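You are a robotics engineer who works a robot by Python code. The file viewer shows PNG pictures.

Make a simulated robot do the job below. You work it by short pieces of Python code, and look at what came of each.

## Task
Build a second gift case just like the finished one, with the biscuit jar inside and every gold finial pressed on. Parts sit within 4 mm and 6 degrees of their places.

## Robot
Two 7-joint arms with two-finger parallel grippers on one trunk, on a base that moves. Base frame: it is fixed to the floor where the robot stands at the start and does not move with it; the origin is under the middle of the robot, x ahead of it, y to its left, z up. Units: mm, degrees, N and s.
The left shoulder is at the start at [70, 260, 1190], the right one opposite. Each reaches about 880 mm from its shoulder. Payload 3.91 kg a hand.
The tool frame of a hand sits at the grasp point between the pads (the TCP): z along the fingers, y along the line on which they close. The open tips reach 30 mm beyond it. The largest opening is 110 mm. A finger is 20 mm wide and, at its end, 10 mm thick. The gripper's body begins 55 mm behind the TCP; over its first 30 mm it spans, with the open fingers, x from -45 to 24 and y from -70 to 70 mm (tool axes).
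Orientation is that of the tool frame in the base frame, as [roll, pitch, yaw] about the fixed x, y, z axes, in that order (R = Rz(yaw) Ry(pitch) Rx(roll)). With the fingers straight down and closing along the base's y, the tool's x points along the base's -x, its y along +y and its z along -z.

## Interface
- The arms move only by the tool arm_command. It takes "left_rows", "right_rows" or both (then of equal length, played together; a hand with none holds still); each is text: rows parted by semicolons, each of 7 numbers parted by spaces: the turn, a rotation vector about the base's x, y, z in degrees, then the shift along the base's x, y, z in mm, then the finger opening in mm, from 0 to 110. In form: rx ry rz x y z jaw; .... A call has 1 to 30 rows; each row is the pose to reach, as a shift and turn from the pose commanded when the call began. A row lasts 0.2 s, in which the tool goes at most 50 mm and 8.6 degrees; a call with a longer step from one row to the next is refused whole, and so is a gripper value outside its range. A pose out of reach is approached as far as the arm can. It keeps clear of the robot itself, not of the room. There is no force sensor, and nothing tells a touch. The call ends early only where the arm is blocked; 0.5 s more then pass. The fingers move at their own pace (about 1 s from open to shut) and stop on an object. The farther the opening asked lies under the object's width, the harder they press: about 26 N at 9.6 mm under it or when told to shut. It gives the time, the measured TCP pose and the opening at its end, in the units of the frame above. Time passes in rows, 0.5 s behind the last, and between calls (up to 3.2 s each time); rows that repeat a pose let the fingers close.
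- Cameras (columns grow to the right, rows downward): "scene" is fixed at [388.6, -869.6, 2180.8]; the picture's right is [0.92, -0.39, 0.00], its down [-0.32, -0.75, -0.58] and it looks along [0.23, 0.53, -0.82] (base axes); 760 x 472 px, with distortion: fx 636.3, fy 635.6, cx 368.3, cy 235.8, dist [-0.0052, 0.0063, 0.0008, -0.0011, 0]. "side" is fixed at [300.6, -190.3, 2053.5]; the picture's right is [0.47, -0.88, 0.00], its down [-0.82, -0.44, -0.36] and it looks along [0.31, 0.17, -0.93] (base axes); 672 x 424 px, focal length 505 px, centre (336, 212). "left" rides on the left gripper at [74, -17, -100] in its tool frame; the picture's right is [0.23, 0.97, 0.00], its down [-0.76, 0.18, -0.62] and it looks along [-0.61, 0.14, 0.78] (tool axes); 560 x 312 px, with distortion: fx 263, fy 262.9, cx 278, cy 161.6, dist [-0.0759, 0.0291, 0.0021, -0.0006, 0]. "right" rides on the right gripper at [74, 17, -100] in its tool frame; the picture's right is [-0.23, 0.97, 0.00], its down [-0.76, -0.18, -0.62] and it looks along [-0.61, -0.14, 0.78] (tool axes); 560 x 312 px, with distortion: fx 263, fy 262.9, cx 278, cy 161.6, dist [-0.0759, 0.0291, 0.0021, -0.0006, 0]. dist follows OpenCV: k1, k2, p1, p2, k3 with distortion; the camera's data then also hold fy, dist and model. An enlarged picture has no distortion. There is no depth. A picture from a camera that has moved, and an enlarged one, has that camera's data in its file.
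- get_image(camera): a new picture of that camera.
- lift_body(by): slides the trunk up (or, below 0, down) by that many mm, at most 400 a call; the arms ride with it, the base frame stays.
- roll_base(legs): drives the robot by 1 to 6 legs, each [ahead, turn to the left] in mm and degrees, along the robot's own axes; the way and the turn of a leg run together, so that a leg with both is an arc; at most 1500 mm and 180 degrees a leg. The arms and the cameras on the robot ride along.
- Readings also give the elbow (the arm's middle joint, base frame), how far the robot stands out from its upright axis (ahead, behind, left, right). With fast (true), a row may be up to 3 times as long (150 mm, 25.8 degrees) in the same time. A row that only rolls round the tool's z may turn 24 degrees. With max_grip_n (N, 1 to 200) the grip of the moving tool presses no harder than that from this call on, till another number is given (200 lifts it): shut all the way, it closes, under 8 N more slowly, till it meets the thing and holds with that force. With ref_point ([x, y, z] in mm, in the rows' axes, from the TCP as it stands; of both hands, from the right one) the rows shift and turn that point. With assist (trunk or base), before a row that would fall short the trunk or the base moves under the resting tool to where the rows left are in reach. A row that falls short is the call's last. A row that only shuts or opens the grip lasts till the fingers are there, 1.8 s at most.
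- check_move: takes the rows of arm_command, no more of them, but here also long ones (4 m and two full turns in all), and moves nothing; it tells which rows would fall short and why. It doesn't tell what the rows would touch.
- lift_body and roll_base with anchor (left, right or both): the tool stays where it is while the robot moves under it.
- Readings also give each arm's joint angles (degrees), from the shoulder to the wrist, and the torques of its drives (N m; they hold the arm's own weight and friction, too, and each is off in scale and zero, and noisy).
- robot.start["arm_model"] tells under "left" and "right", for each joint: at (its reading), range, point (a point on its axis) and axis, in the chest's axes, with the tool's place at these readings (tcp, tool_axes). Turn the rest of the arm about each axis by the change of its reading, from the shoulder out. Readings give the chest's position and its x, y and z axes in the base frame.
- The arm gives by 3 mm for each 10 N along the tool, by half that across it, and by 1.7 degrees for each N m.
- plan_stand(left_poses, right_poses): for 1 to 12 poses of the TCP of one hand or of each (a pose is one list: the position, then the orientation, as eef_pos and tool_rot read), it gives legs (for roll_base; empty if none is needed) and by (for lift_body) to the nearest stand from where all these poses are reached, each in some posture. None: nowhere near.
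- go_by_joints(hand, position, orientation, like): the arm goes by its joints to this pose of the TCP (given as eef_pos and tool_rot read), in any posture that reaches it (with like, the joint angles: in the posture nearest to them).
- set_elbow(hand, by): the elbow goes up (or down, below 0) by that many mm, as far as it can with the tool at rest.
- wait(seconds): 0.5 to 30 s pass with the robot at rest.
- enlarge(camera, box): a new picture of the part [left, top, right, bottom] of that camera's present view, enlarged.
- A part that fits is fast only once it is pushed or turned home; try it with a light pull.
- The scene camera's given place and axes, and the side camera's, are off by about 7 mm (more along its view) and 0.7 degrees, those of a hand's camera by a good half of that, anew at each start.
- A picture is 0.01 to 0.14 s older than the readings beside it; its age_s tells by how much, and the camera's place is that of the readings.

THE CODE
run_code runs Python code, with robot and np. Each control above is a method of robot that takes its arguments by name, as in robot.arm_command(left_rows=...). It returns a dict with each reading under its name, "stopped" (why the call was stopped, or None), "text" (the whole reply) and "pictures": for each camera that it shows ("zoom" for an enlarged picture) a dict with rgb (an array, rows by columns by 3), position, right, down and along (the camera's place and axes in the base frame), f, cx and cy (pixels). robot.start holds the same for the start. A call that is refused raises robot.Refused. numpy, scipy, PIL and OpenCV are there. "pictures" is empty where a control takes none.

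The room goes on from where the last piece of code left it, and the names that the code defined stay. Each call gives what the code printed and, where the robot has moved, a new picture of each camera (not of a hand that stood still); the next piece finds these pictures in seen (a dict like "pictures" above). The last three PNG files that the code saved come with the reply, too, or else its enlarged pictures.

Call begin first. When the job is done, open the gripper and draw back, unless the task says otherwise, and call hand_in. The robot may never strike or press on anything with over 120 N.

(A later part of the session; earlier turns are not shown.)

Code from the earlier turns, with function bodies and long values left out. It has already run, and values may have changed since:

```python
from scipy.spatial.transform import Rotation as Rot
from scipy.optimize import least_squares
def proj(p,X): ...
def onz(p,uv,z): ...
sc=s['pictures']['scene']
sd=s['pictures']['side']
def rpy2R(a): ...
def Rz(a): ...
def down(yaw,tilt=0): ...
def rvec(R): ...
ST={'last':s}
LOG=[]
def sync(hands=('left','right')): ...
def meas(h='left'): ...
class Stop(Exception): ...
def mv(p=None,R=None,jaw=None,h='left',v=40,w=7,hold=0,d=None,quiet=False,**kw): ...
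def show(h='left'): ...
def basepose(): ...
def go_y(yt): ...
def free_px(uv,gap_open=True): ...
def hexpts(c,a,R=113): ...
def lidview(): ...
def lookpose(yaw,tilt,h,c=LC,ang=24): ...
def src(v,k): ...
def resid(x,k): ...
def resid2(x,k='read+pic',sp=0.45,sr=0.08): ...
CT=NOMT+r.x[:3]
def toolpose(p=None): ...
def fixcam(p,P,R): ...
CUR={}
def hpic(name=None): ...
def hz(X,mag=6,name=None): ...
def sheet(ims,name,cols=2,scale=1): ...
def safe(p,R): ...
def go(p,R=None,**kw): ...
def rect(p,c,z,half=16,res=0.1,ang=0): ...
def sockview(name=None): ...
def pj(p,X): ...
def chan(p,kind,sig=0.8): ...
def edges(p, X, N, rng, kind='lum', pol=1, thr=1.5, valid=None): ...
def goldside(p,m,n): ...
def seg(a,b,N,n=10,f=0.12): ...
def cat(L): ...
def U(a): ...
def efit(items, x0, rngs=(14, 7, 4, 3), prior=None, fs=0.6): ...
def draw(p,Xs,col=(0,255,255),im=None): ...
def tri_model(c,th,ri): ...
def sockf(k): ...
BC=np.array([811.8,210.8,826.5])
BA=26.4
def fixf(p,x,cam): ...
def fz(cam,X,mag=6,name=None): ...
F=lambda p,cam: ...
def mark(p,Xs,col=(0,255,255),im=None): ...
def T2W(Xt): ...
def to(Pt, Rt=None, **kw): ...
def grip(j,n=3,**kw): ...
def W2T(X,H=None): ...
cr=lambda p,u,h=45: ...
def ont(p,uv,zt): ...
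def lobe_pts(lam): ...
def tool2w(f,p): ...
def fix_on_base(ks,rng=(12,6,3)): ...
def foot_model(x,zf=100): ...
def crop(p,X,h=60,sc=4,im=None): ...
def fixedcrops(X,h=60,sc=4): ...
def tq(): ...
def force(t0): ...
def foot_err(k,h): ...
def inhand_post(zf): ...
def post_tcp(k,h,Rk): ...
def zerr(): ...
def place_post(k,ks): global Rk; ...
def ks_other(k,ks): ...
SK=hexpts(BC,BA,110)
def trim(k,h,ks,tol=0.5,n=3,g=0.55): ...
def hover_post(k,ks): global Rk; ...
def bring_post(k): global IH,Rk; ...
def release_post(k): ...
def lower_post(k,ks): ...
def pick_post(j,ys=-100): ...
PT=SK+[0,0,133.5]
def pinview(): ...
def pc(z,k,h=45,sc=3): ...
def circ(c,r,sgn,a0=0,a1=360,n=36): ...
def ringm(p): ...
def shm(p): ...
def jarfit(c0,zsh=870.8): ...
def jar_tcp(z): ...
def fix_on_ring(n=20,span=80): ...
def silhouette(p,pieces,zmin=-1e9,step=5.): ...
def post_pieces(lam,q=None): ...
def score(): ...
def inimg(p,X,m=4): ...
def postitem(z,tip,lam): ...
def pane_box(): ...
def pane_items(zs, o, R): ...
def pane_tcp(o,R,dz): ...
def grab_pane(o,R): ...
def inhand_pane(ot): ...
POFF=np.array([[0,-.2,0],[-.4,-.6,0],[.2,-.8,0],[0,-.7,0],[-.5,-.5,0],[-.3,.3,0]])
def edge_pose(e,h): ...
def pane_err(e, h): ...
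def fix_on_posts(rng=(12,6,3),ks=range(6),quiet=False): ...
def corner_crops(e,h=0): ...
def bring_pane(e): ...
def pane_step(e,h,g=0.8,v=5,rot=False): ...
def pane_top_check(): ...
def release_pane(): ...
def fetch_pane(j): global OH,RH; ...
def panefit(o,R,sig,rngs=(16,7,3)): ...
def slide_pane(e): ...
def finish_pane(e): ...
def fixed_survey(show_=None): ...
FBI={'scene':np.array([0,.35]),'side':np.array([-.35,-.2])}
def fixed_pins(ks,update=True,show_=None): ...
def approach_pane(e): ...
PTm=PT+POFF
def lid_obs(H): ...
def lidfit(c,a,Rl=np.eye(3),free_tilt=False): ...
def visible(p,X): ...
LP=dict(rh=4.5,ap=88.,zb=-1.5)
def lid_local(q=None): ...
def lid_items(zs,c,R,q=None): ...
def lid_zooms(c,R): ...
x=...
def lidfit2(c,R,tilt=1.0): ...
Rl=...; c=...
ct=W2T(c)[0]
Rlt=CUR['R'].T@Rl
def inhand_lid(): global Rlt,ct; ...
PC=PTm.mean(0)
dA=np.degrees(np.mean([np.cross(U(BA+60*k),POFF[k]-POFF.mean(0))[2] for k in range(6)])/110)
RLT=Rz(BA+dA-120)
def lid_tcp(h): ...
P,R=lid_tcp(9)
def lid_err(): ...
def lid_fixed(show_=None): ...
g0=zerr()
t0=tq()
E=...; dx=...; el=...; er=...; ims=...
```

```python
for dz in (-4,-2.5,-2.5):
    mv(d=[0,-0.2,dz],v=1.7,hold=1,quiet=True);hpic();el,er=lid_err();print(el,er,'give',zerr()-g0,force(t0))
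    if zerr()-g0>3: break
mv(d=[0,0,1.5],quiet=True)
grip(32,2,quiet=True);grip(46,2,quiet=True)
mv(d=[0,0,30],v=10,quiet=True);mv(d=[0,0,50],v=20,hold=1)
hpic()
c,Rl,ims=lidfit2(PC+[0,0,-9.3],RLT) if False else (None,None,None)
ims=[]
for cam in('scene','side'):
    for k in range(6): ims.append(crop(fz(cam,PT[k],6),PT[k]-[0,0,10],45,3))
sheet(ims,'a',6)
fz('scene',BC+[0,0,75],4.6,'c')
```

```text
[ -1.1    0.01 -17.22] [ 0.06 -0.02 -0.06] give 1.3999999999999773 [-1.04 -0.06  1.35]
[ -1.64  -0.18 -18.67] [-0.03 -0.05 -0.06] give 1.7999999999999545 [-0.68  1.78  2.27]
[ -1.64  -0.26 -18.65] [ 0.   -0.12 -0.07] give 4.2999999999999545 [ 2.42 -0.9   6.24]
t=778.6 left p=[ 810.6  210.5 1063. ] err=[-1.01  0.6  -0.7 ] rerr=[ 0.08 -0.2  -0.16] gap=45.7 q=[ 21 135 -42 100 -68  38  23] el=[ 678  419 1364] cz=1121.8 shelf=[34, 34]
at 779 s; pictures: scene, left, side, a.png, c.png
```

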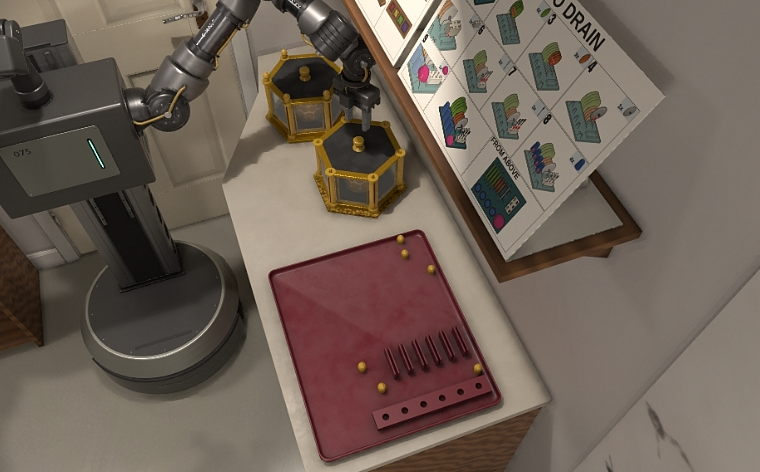

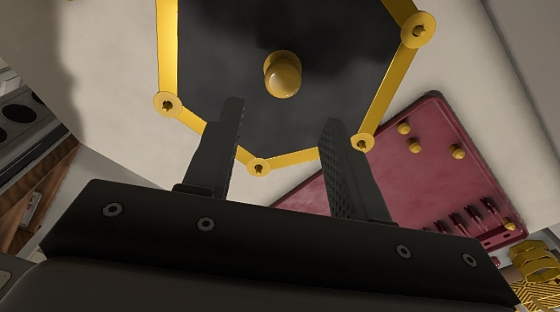

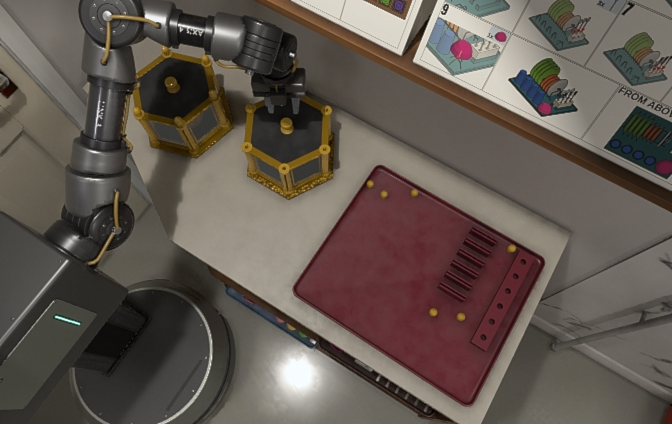

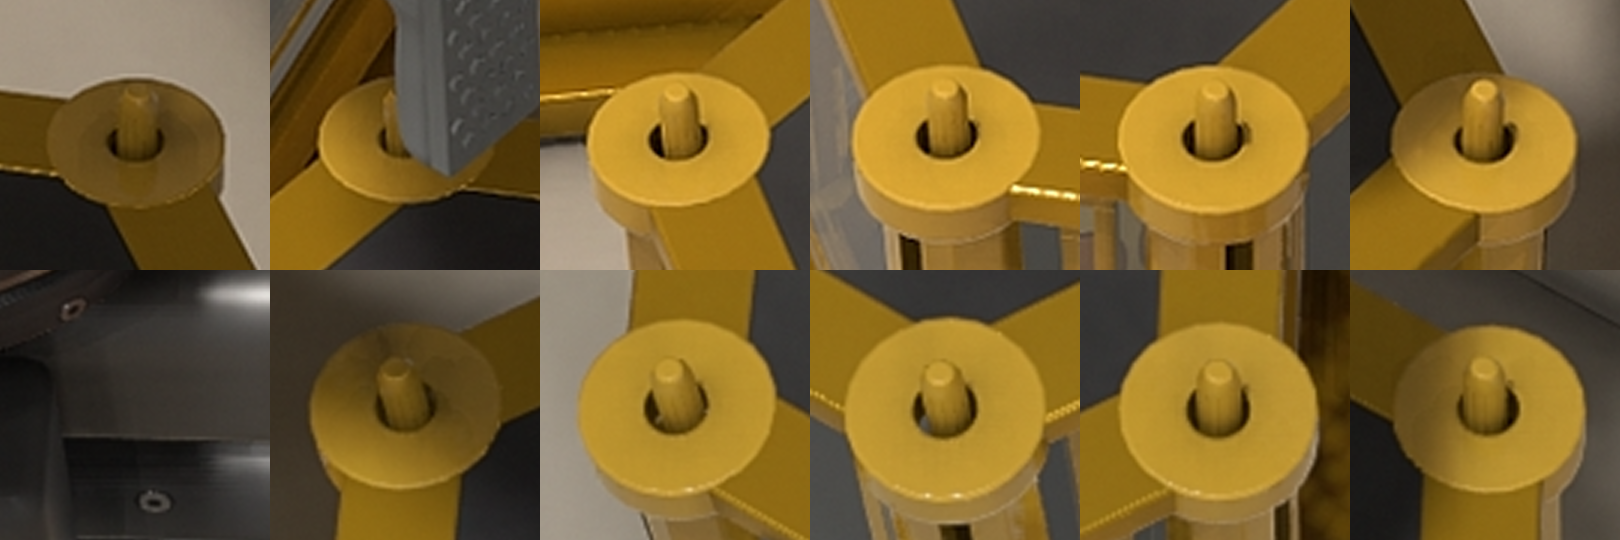

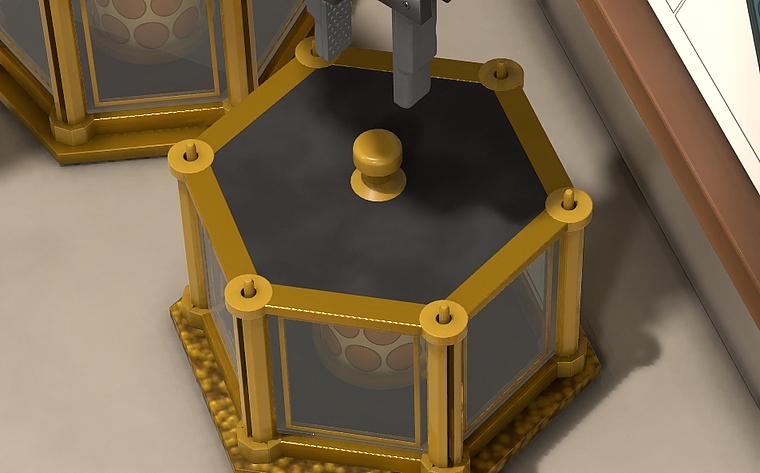

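```python
sdF=F(sd,'side');scF=F(sc,'scene')
FIN=[]
for a_,b_ in [((401,239),(370,184)),((405,254),(384,194)),((431,269),(414,193)),((362,366),(433,312)),((381,387),(461,317)),((478,368),(512,248))]:
    X=(onz(scF,a_,823)+onz(sdF,b_,823))/2;FIN.append(X);print(X,onz(scF,a_,823)-onz(sdF,b_,823))
go([760,basepose()[1]-290,1045],down(-124),quiet=True)
go_y(270)
FV=[]
go([FIN[1][0],FIN[1][1]-5,960],down(-124),jaw=60,quiet=True)
go([FIN[1][0],FIN[1][1],880],down(-124),v=20,hold=1);hpic();FV.append(hz(FIN[1],6))
R=down(-200,28);go(FIN[1]-R@[0,0,70],R,hold=1);hpic();FV.append(hz(FIN[1],6))
R=down(-80,35);go([FIN[1][0],FIN[1][1],920],down(-124),quiet=True);go(FIN[1]-R@[0,0,80],R,hold=1);hpic();FV.append(hz(FIN[1],6))
sheet(FV,'a',2,1.5)
```

```text
[828.78 -21.72 823.  ] [ 2.16 -2.02 -0.  ]
[819.44 -67.63 823.  ] [-0.01 -3.2   0.  ]
[ 859.56 -135.33  823.  ] [ 0.67 -2.07  0.  ]
[ 598.94 -306.67  823.  ] [ 1.1  -0.85  0.  ]
[ 618.98 -370.35  823.  ] [-0.43  0.3   0.  ]
[ 839.01 -416.45  823.  ] [-0.61 -0.72  0.  ]
roll [115.9, 270.4, -93.8] None [446.0, 284.0, 708.0, 477.0]
t=785.8 left p=[820.1 -67.9 880.3] err=[ 0.66 -0.27  0.3 ] rerr=[ 0.06  0.08 -0.1 ] gap=59.8 q=[  1 111 -33  90 -58  22  59] el=[ 727  137 1245] cz=1122.9 shelf=[78, 98]
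t=788.7 left p=[846.1 -72.7 885.9] err=[-4.22  6.17  1.09] rerr=[-0.96 -2.52  2.14] gap=59.8 q=[-45 118 -28  58 -29  75 -12] el=[ 704   24 1218] cz=1122.6 shelf=[108, 128]
STOPPED stopped in row 9 (left hand): the arm was blocked; the commanded pose is now the measured one ['stopped in row 9 (left hand): the arm was blocked; the commanded pose is now the measured one']
t=793.8 left p=[820.2 -23.7 903. ] err=[ 8.73 -1.26 14.47] rerr=[ 9.33  3.8  -3.85] gap=59.8 q=[ 48 122 -77 105 -35  15  97] el=[ 718  287 1242] cz=1121.6 shelf=[86, 106]
Traceback (most recent call last):
  File "code92", line 12, in <module>
    R=down(-80,35);go([FIN[1][0],FIN[1][1],920],down(-124),quiet=True);go(FIN[1]-R@[0,0,80],R,hold=1);hpic();FV.append(hz(FIN[1],6))
                                                                       ~~^^^^^^^^^^^^^^^^^^^^^^^^^^^^
  File "code25", line 32, in go
    safe(p,R);return mv(p,R,**kw)
                     ~~^^^^^^^^^^
  File "code6", line 48, in mv
    r=play(h,mkrows(h,p,R,jaw,v,w,hold),**kw)
  File "code7", line 13, in play
    if not soft: raise Stop(str(r['stopped'])+str(bad))
                 ^^^^^^^^^^^^^^^^^^^^^^^^^^^^^^^^^^^^^^
Stop: stopped in row 9 (left hand): the arm was blocked; the commanded pose is now the measured one['stopped in row 9 (left hand): the arm was blocked; the commanded pose is now the measured one']
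at 794 s; pictures: scene, right, left, side, 1768_zoom.png, 1772_zoom.png
```

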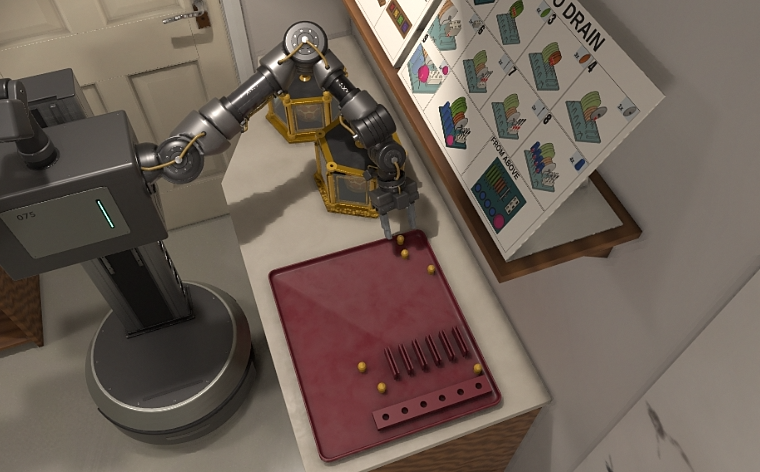

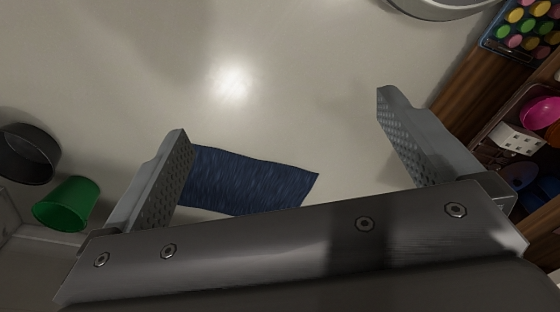

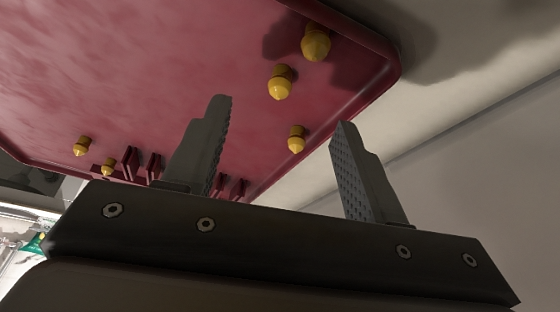

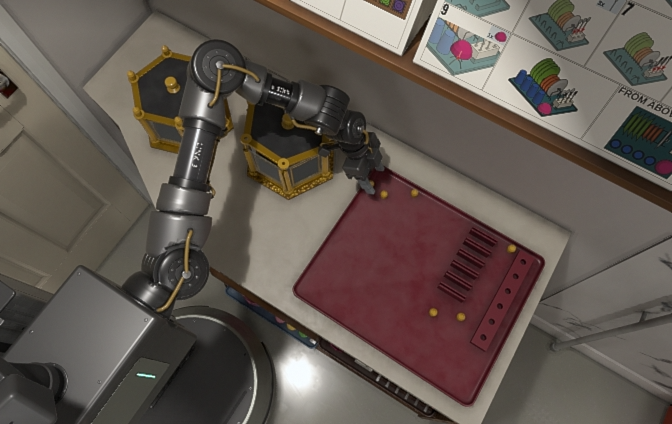

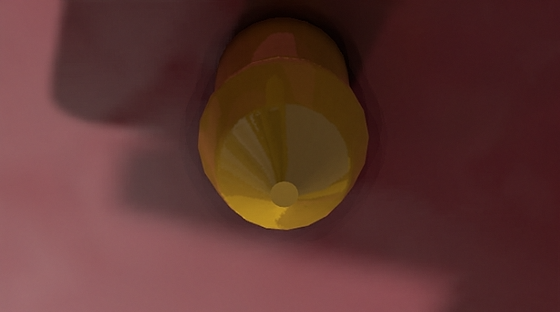

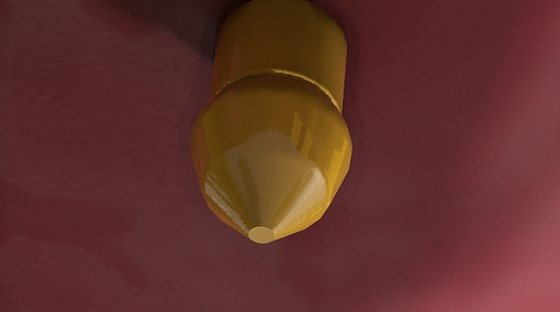

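```python
print(ST['last']['text'][:400]);P,R=meas();print('camera at',P+R@CT)
for l in LOG[-4:]:
    Pm=np.array(l[3]['left_eef_pos']);Rm=rpy2R(l[3]['left_tool_rot']);print(Pm+Rm@CT,l[1]+l[2]@CT,l[3]['left_joint torques'])
mv(d=[0,-45,15],v=10)
mv([815,-90,960],down(-100),v=15,w=4)
mv([760,-160,1000],down(-110))
ims=[]
for cam in('scene','side'):
    for k in range(6): ims.append(crop(fz(cam,PT[k],6),PT[k]-[0,0,10],45,3))
sheet(ims,'a',6)
fz('scene',BC+[0,0,75],4.6,'b');fz('side',BC+[0,0,75],4,'c')
```

```text
time: 793.8
left_eef_pos: [820.2, -23.7, 903.0]
left_tool_rot: [-177.3, 25.2, 97.5]
left_finger_gap: 59.8
left_joint angles: [48.4, 121.9, -77.2, 105.4, -35.3, 14.7, 96.7]
left_joint torques: [1.92, 10.15, 6.97, -2.82, 0.48, 0.31, 0.36]
left_elbow: [717.9, 286.8, 1241.7]
right_eef_pos: [-315.1, -46.0, 958.2]
right_tool_rot: [-179.8, 0.1, 116.3]
right_finger_gap: 109.7
right_joint angles: [130.0, -
camera at [790.58  84.45 965.25]
[845.08   4.57 983.13] [844.15   4.99 982.8 ] [8.02, 16.47, 5.1, -2.92, -0.45, -0.01, 0.27]
[957.8  -87.45 947.17] [963.96 -98.82 940.82] [12.31, 14.88, 2.49, -12.99, 2.34, -3.22, -0.66]
[ 844.01    5.84 1021.56] [ 844.15    4.99 1022.8 ] [7.48, 16.22, 5.41, -3.37, -0.31, -0.04, 0.21]
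[790.58  84.45 965.25] [770.89  91.84 930.29] [1.92, 10.15, 6.97, -2.82, 0.48, 0.31, 0.36]
t=796.1 left p=[819.4 -71.5 919.3] err=[-0.8 -2.8  1.3] rerr=[-2.22 -0.75  0.72] gap=59.8 q=[ 47 118 -70 103 -38  13 100] el=[ 724  260 1236] cz=1122.3 shelf=[90, 110]
t=798.2 left p=[813.2 -91.8 960.1] err=[-1.8 -1.8  0.1] rerr=[-2.17 -0.24  0.51] gap=59.8 q=[  3 115 -23  87 -69  26  81] el=[ 720  141 1272] cz=1122.3 shelf=[56, 76]
t=799.3 left p=[ 758.5 -160.6  999.6] err=[-1.5 -0.6 -0.4] rerr=[-2.27  0.18  0.31] gap=59.8 q=[-14 122  -5  87 -68  32  81] el=[ 689   86 1308] cz=1122.3 shelf=[41, 61]
at 799 s; pictures: scene, left, side, a.png, b.png, c.png
```

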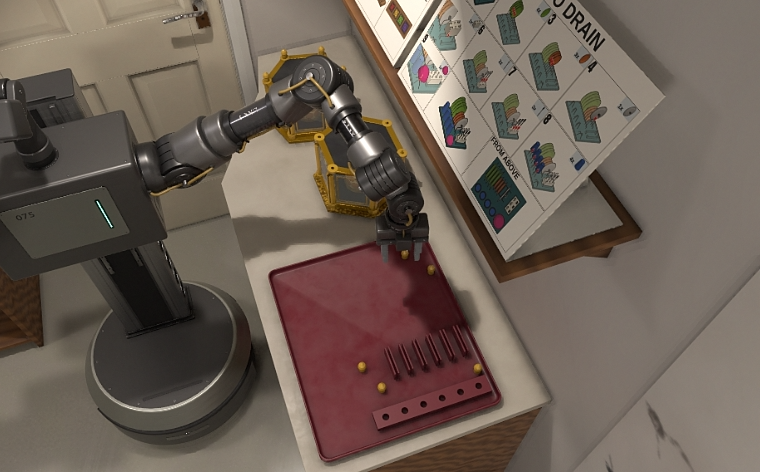

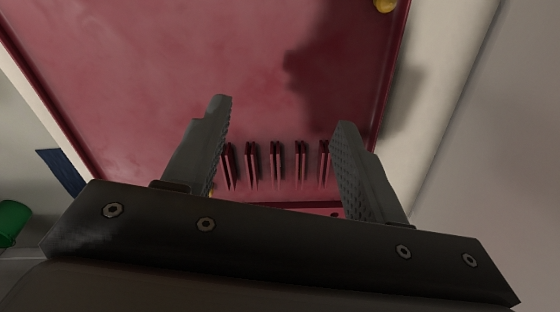

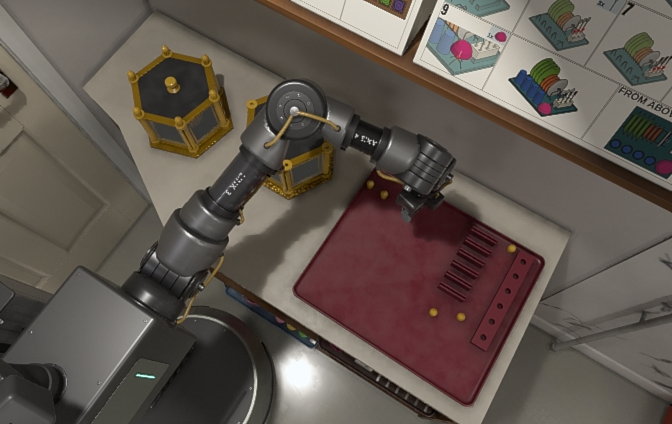

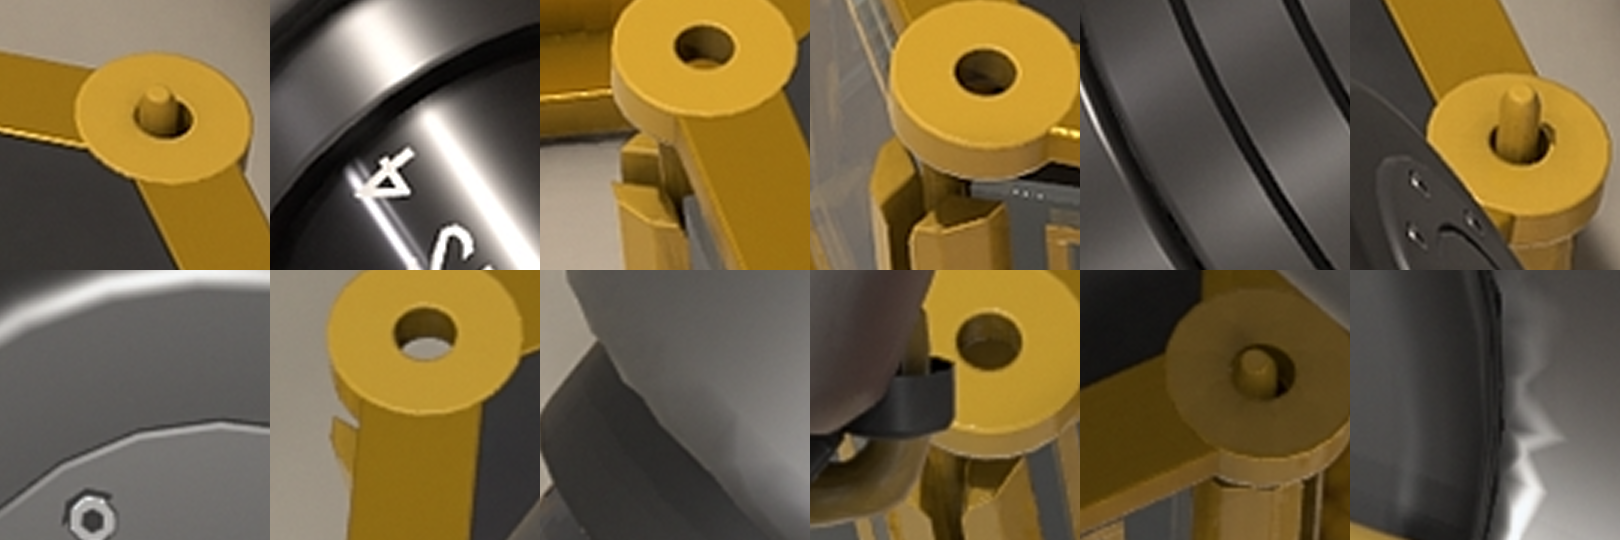

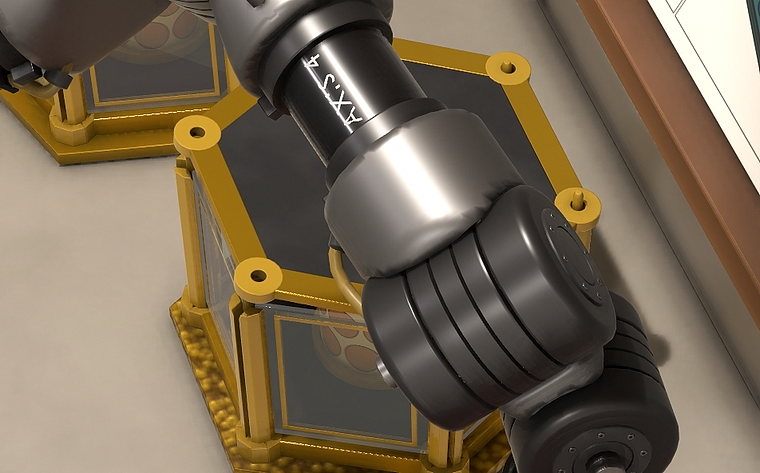

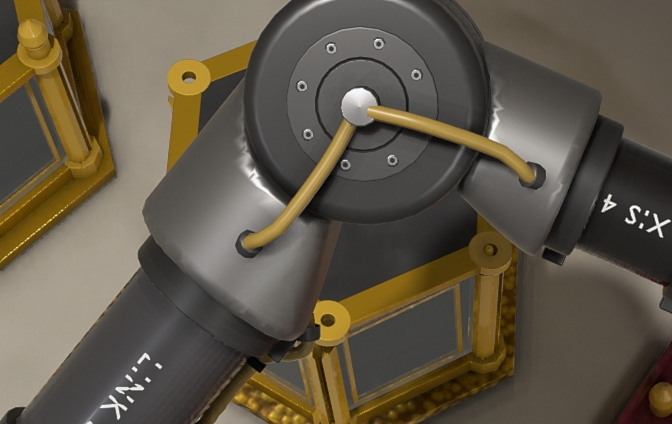

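```python
sync()
mv([700,-150,1040],down(-110))
go_y(-80)
ims=[];ims2=[]
for cam in('scene','side'):
    for k in range(6):
        ims.append(crop(fz(cam,PT[k],6),PT[k]-[0,0,12],45,3));z=fz(cam,SK[k],6);ims2.append(crop(z,SK[k],45,3,mark(z,[SK[k]+15*U(BA+60*k+20*j) for j in(-3,-1,1,3)])))
sheet(ims+ims2,'a',6)
fz('scene',BC+[0,0,75],4.6,'b');fz('side',BC+[0,0,75],4,'c')
```

```text
t=800.3 left p=[ 698.5 -151.4 1039.8] err=[-1.5 -1.4 -0.2] rerr=[-0.14 -0.38  0.1 ] gap=59.8 q=[ -9 128  -4  99 -68  34  91] el=[ 667   96 1348] cz=1124.1 shelf=[35, 55]
roll [100.4, -77.2, -92.6] None [445.0, 284.0, 670.0, 477.0]
at 804 s; pictures: scene, right, left, side, a.png, b.png, c.png
```

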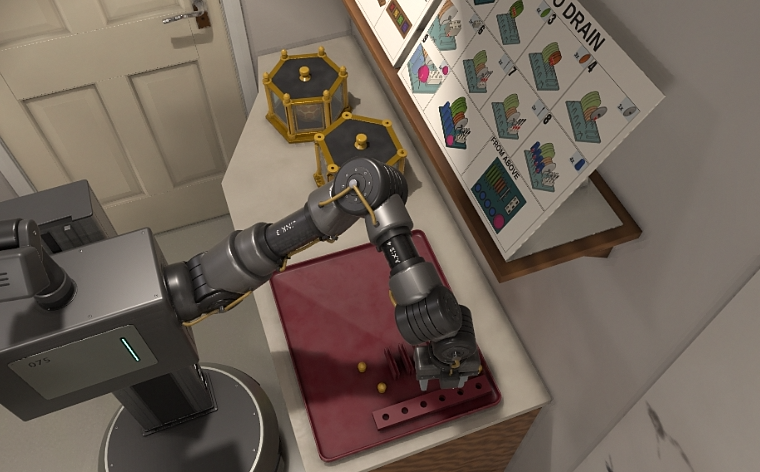

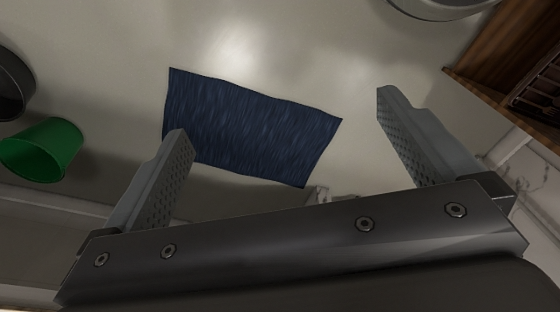

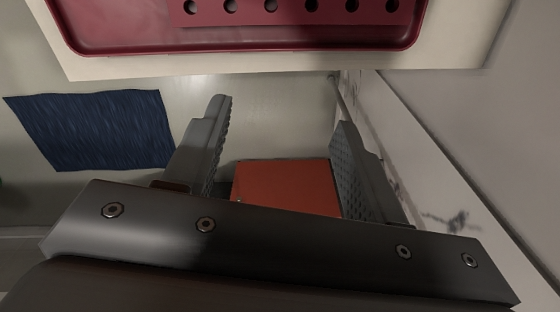

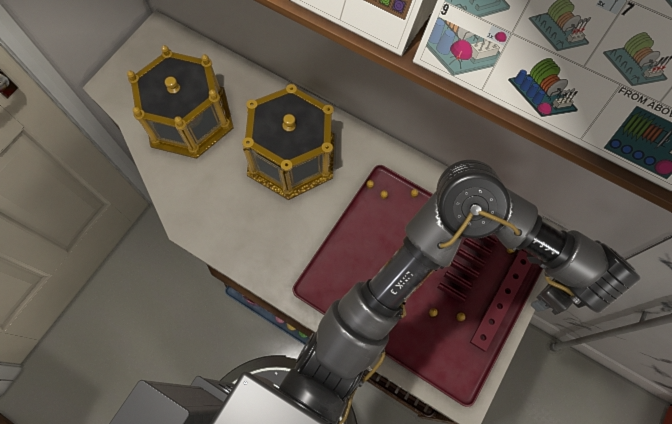

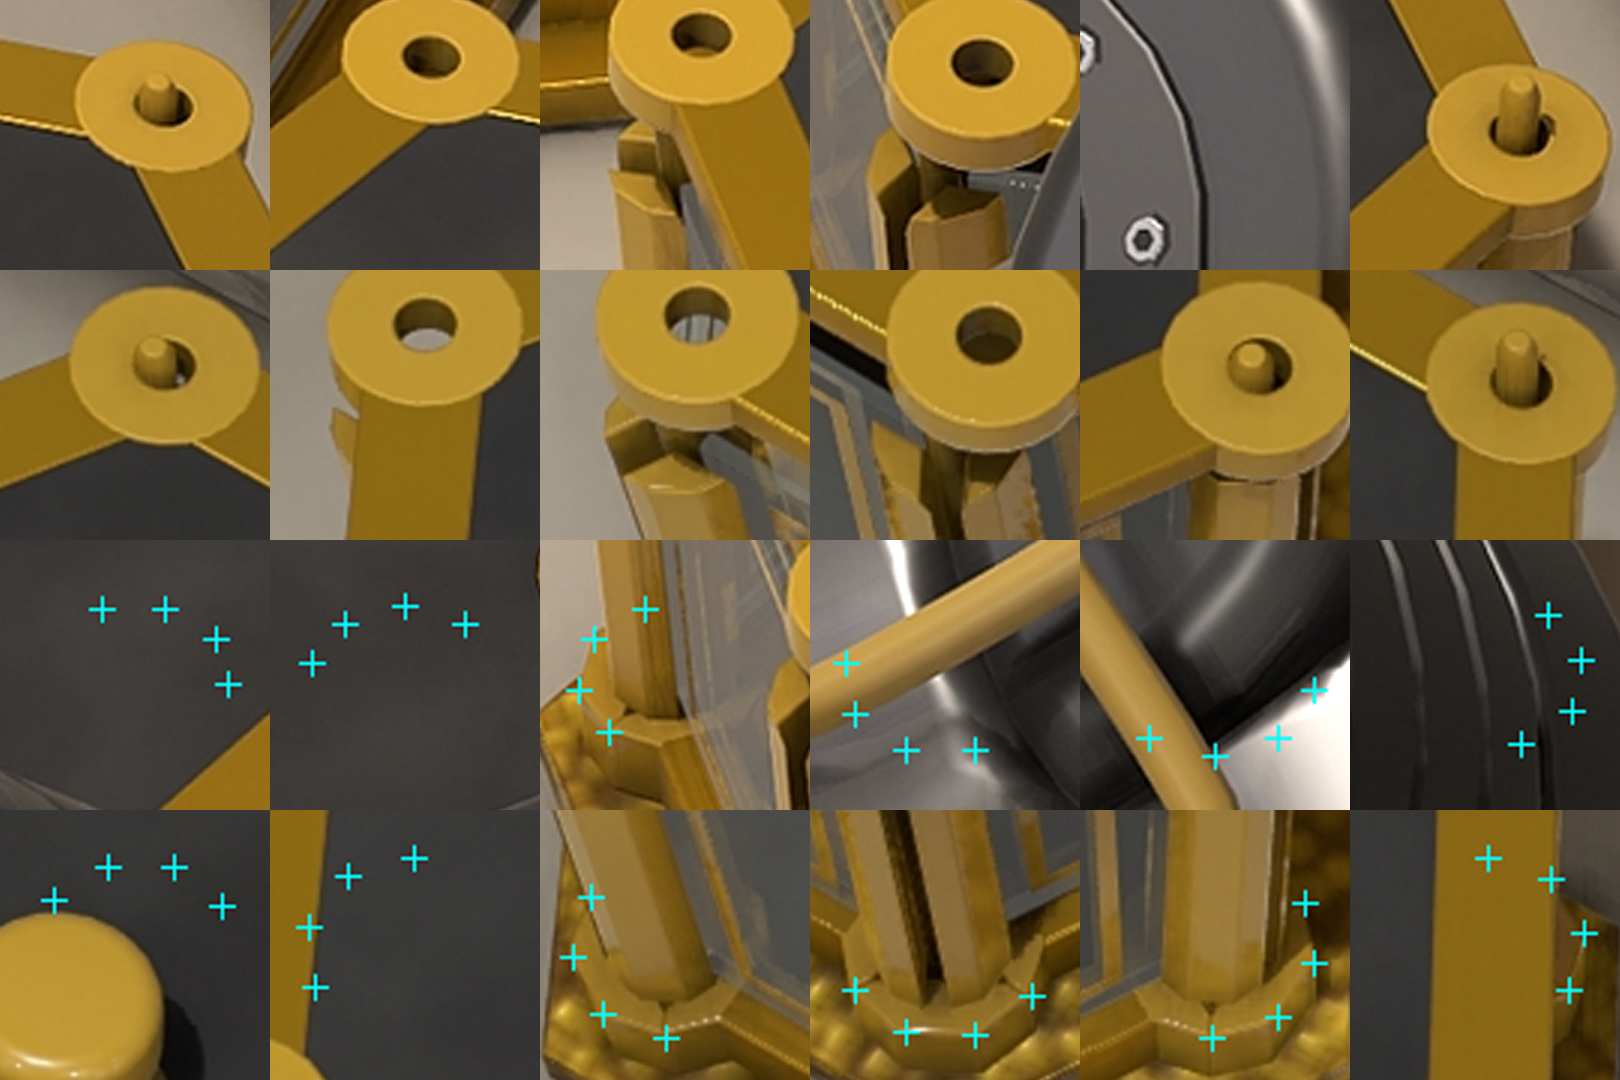

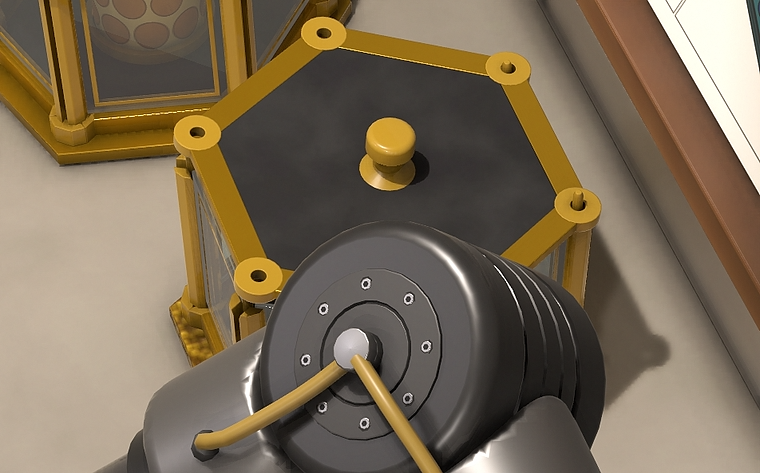

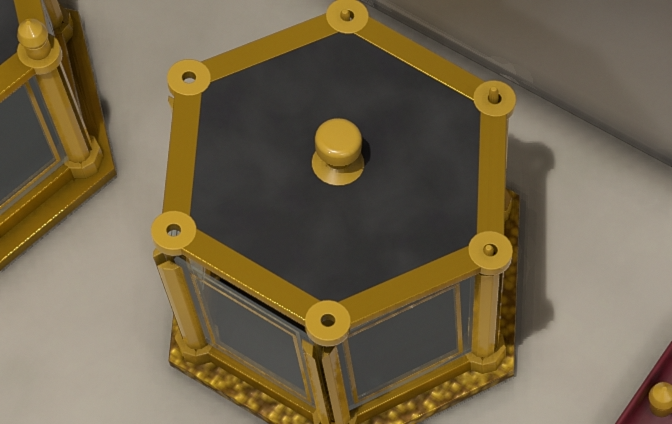

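```python
zsn=fz('scene',BC+[0,0,75],4.6);zsd=fz('side',BC+[0,0,75],4)
ho=[(zsn,0,(508,68)),(zsn,1,(323,33)),(zsn,2,(197,132)),(zsn,3,(258,276)),(zsn,5,(579,205)),(zsd,0,(348,15)),(zsd,1,(188,77)),(zsd,2,(174,230)),(zsd,3,(327,320)),(zsd,4,(491,250)),(zsd,5,(495,99))]
def Hx(x): return hexpts(np.zeros(3),BA,110)@Rot.from_rotvec(x[3:],degrees=True).as_matrix().T+PC+x[:3]
r=least_squares(lambda x:np.concatenate([pj(z,Hx(x)[k])[0]-uv for z,k,uv in ho]),np.zeros(6));print(r.x,np.abs(r.fun).max());print(Hx(r.x)-PT)
c=PC+r.x[:3];Rl=Rot.from_rotvec(r.x[3:],degrees=True).as_matrix()@Rz(BA-120)
go([700,-370,1070],down(-124),jaw=46,quiet=True)
go_y(460)
RG=Rl@Rz(-(BA-120))@down(-153.6)
go(c-RG@[0,0,105],RG,v=25,hold=1)
def lid_zooms(c,R):
    hpic();Hh=hexpts(np.zeros(3),0,110)@R.T+c;p=CUR['p'];zs=[]
    for k in range(6):
        for X in (Hh[k],):
            uv=proj(p,X)[0]
            if 0<uv[0]<560 and 0<uv[1]<215: zs.append(hz(X,4))
    return zs
c,Rl,ims=lidfit2(c,Rl,2.0)
sheet(ims[:4],'a',2)
```

```text
[ 3.61 -4.57  1.72  3.39  4.76  0.54] 1.1625829603101465
[[ 3.11 -3.97 -3.52]
 [ 3.   -5.17  7.67]
 [ 3.69 -6.25 12.9 ]
 [ 4.48 -6.14  6.95]
 [ 4.59 -4.94 -4.23]
 [ 3.9  -3.85 -9.47]]
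roll [127.2, 460.2, -92.2] None [447.0, 284.0, 669.0, 477.0]
t=809.4 left p=[ 823.6  201.7 1066.5] err=[-0.73  2.11  1.03] rerr=[-0.18  0.21 -0.26] gap=45.7 q=[  7 134 -40  89 -66  48  18] el=[ 668  370 1374] cz=1125.0 shelf=[33, 23]
lid [-0.4   1.13 -0.15 -0.03 -0.03  0.09] {'n': 121, 'tot': 139, 'med': 0.16, 'inl': 104} in tool [ -0.21   0.44 105.95] tilt [ 4.74 -3.32]
at 809 s; pictures: scene, right, left, side, a.png
```

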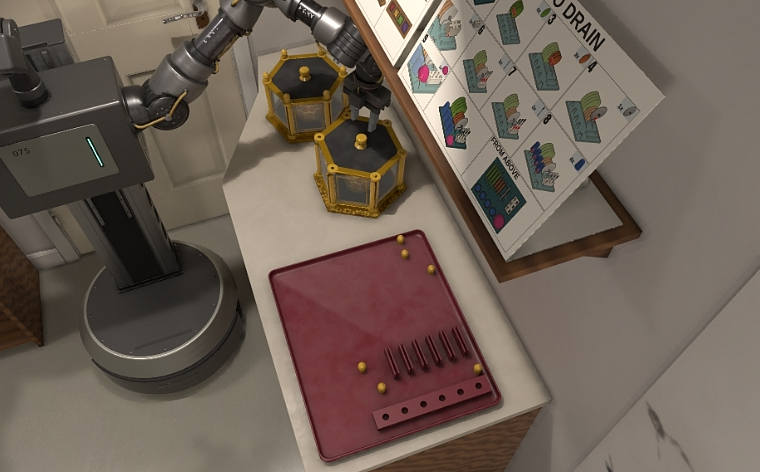

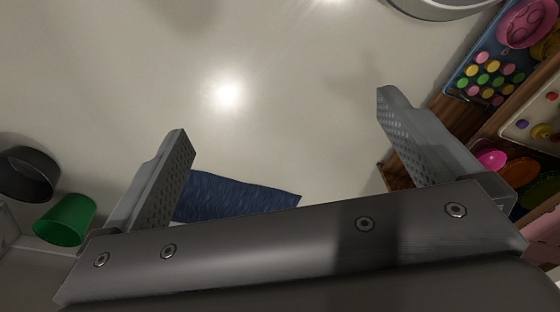

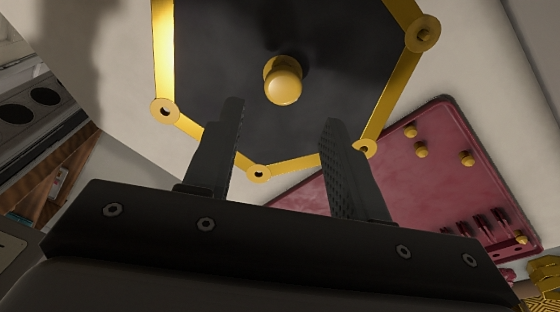

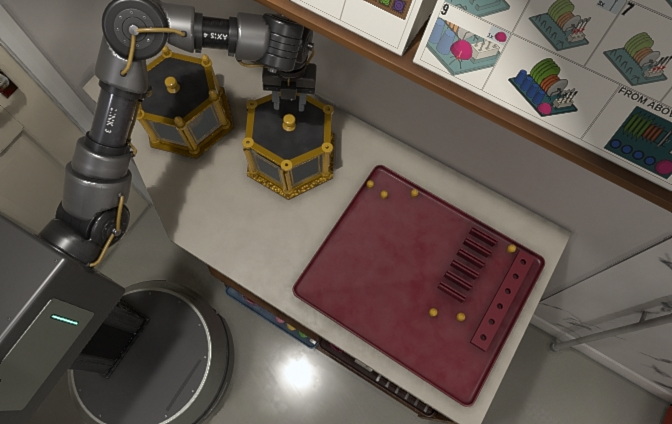

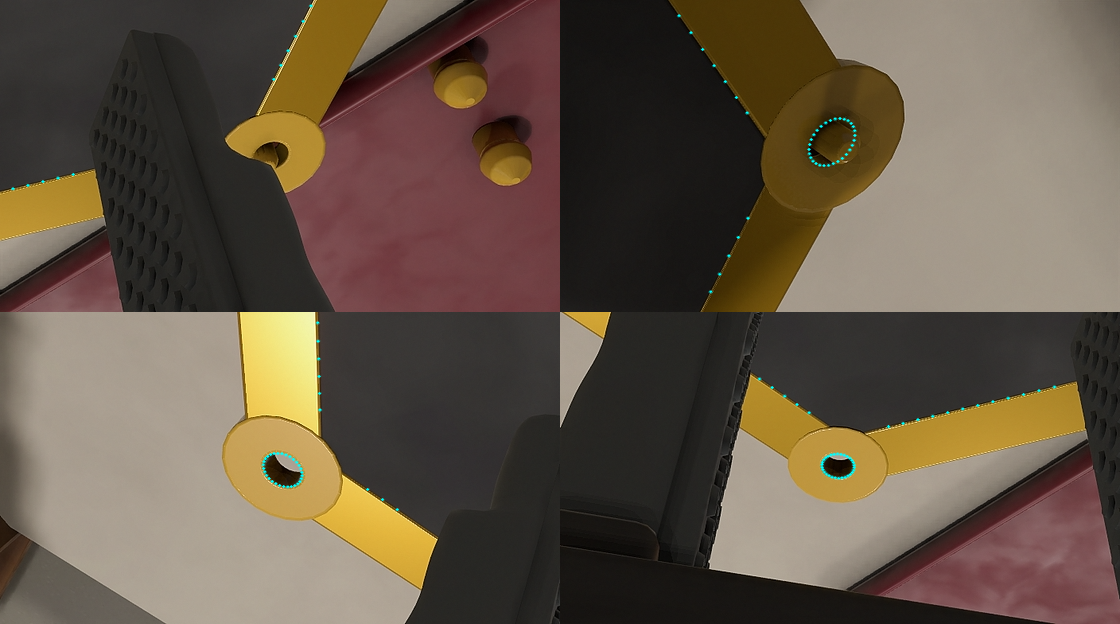

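```python
import inspect
hpic('hand0')
c,Rl,ims=lidfit2(c,Rl)
print(CUR['P'],rvec(CUR['R']@Rl.T), CUR['R'].T@Rl[:,2])
sheet(ims,'lf',3)
show()
```

```text
lid [ 0.04 -0.06 -0.08  0.03  0.08 -0.04] {'n': 122, 'tot': 139, 'med': 0.18, 'inl': 106} in tool [ -0.2    0.53 106.03] tilt [ 4.81 -3.36]
[ 824.3   201.52 1066.29] [149.67 -97.87 -18.39] [-0.  0. -1.]
t=809.4 left p=[ 823.6  201.7 1066.5] err=[-0.73  2.11  1.03] rerr=[-0.18  0.21 -0.26] gap=45.7 q=[  7 134 -40  89 -66  48  18] el=[ 668  370 1374] cz=1125.0 shelf=[33, 23]
at 809 s; pictures: hand0.png, lf.png
```

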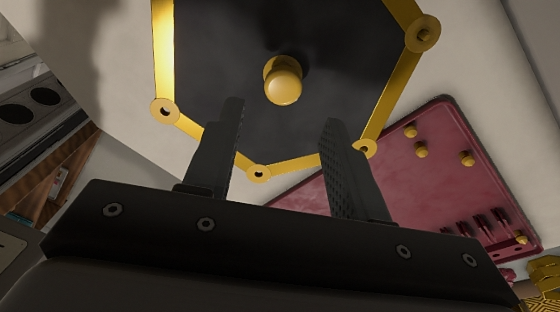

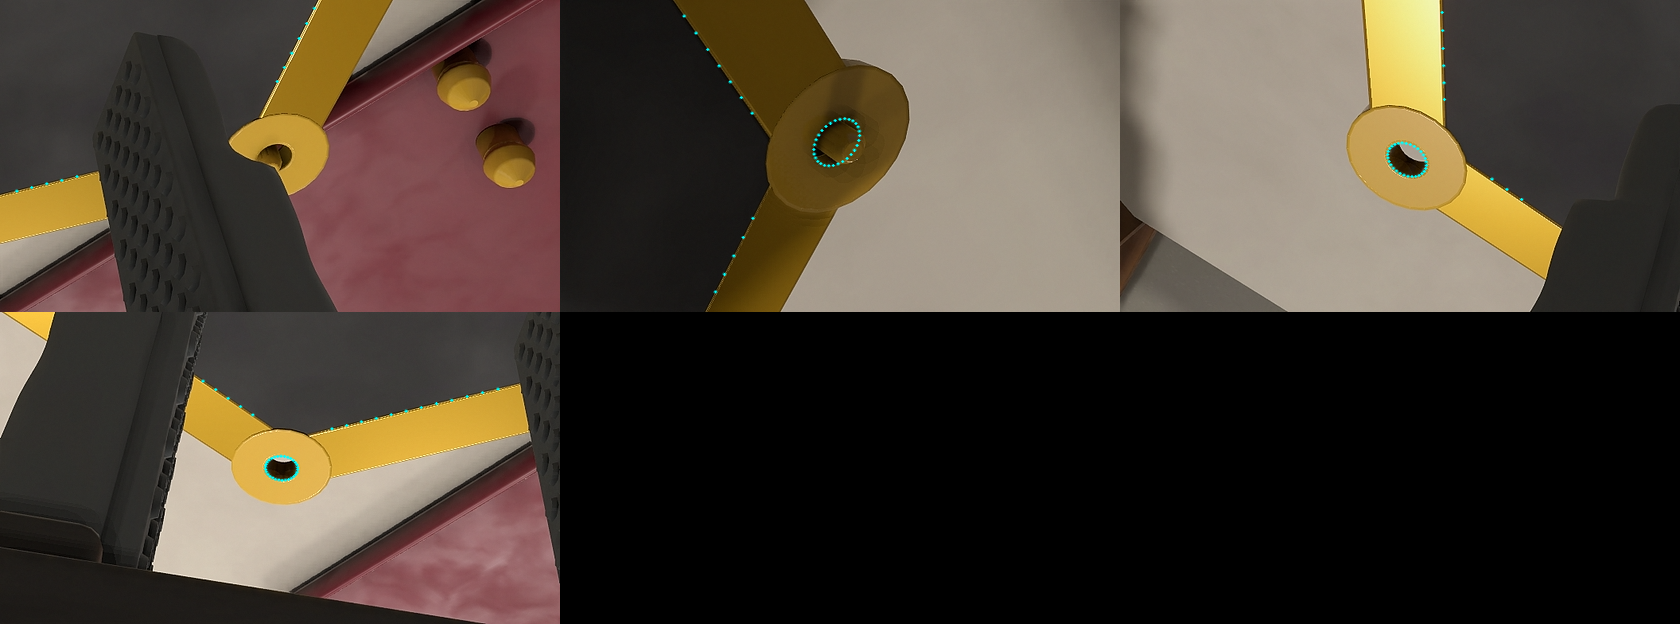

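```python
RG=CUR['R'].copy()
to(c-RG[:,2]*55,RG,v=20)
hpic()
c,Rl,ims=lidfit2(c,Rl)
hpic('hand0')
```

```text
t=810.3 left p=[ 818.7  202.1 1016.1] err=[-1.3   0.24  1.42] rerr=[-0.18  0.21 -0.16] gap=45.7 q=[ 11 128 -41  94 -64  40  23] el=[ 693  383 1343] cz=1126.3 shelf=[21, 37]
lid [ 0.07 -0.91  0.43 -0.   -0.02 -0.02] {'n': 94, 'tot': 101, 'med': 0.21, 'inl': 86} in tool [ 0.89 -0.11 54.58] tilt [ 4.79 -3.35]
at 810 s; pictures: scene, left, side, hand0.png
```

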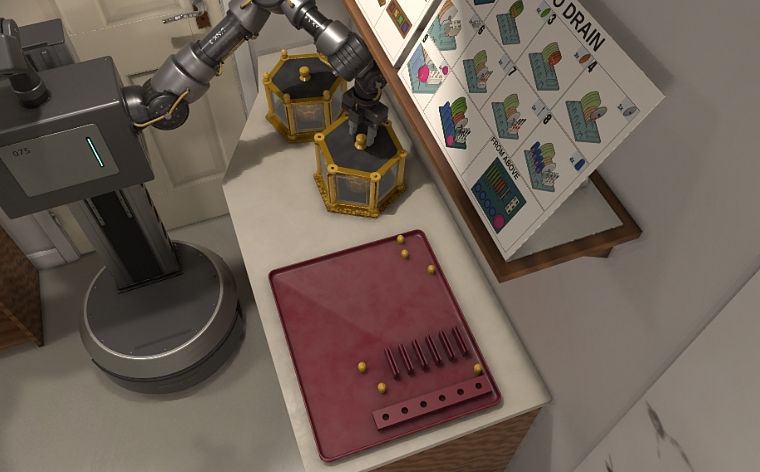

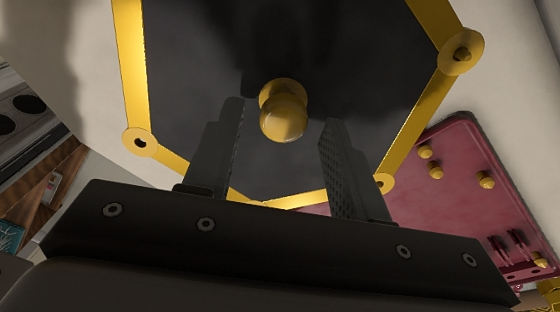

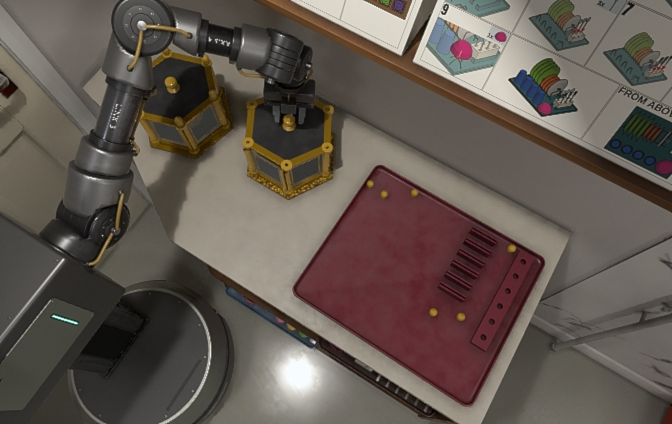

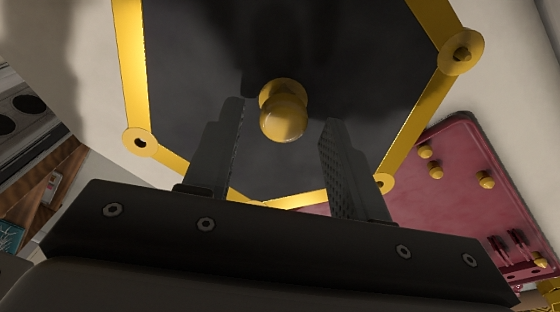

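```python
to(c-RG[:,2]*37,RG,v=12)
hpic()
c,Rl,ims=lidfit2(c,Rl)
e=W2T(c)[0]
if abs(e[0])<2 and abs(e[1])<2.5:
    grip(0,4)
    hpic()
    c,Rl,ims=lidfit2(c,Rl)
    ct=W2T(c)[0];Rlt=CUR['R'].T@Rl
    print(ct,rvec(Rlt))
    sheet(ims,'lf',3)
```

```text
t=811.1 left p=[818.9 204.1 997.3] err=[-0.29  0.8   0.15] rerr=[-0.33  0.06 -0.07] gap=45.7 q=[ 12 127 -43  95 -63  38  24] el=[ 699  385 1336] cz=1126.3 shelf=[21, 41]
lid [-0.23  0.14 -0.28 -0.1  -0.06  0.05] {'n': 78, 'tot': 84, 'med': 0.22, 'inl': 67} in tool [-0.57 -0.51 36.18] tilt [ 4.73 -3.25]
t=812.7 left p=[818.4 204.5 998.6] err=[-0.79  1.2   1.45] rerr=[-0.33  0.06 -0.07] gap=26.9 q=[ 12 127 -43  95 -63  38  24] el=[ 699  385 1336] cz=1124.0 shelf=[25, 45]
lid [-0.21  0.03  0.49 -0.04  0.03  0.02] {'n': 108, 'tot': 118, 'med': 0.18, 'inl': 97} in tool [-0.43 -0.04 36.63] tilt [ 4.77 -3.21]
[-0.43 -0.04 36.63] [ -90.23 -155.62   -0.  ]
at 813 s; pictures: scene, left, side, lf.png
```

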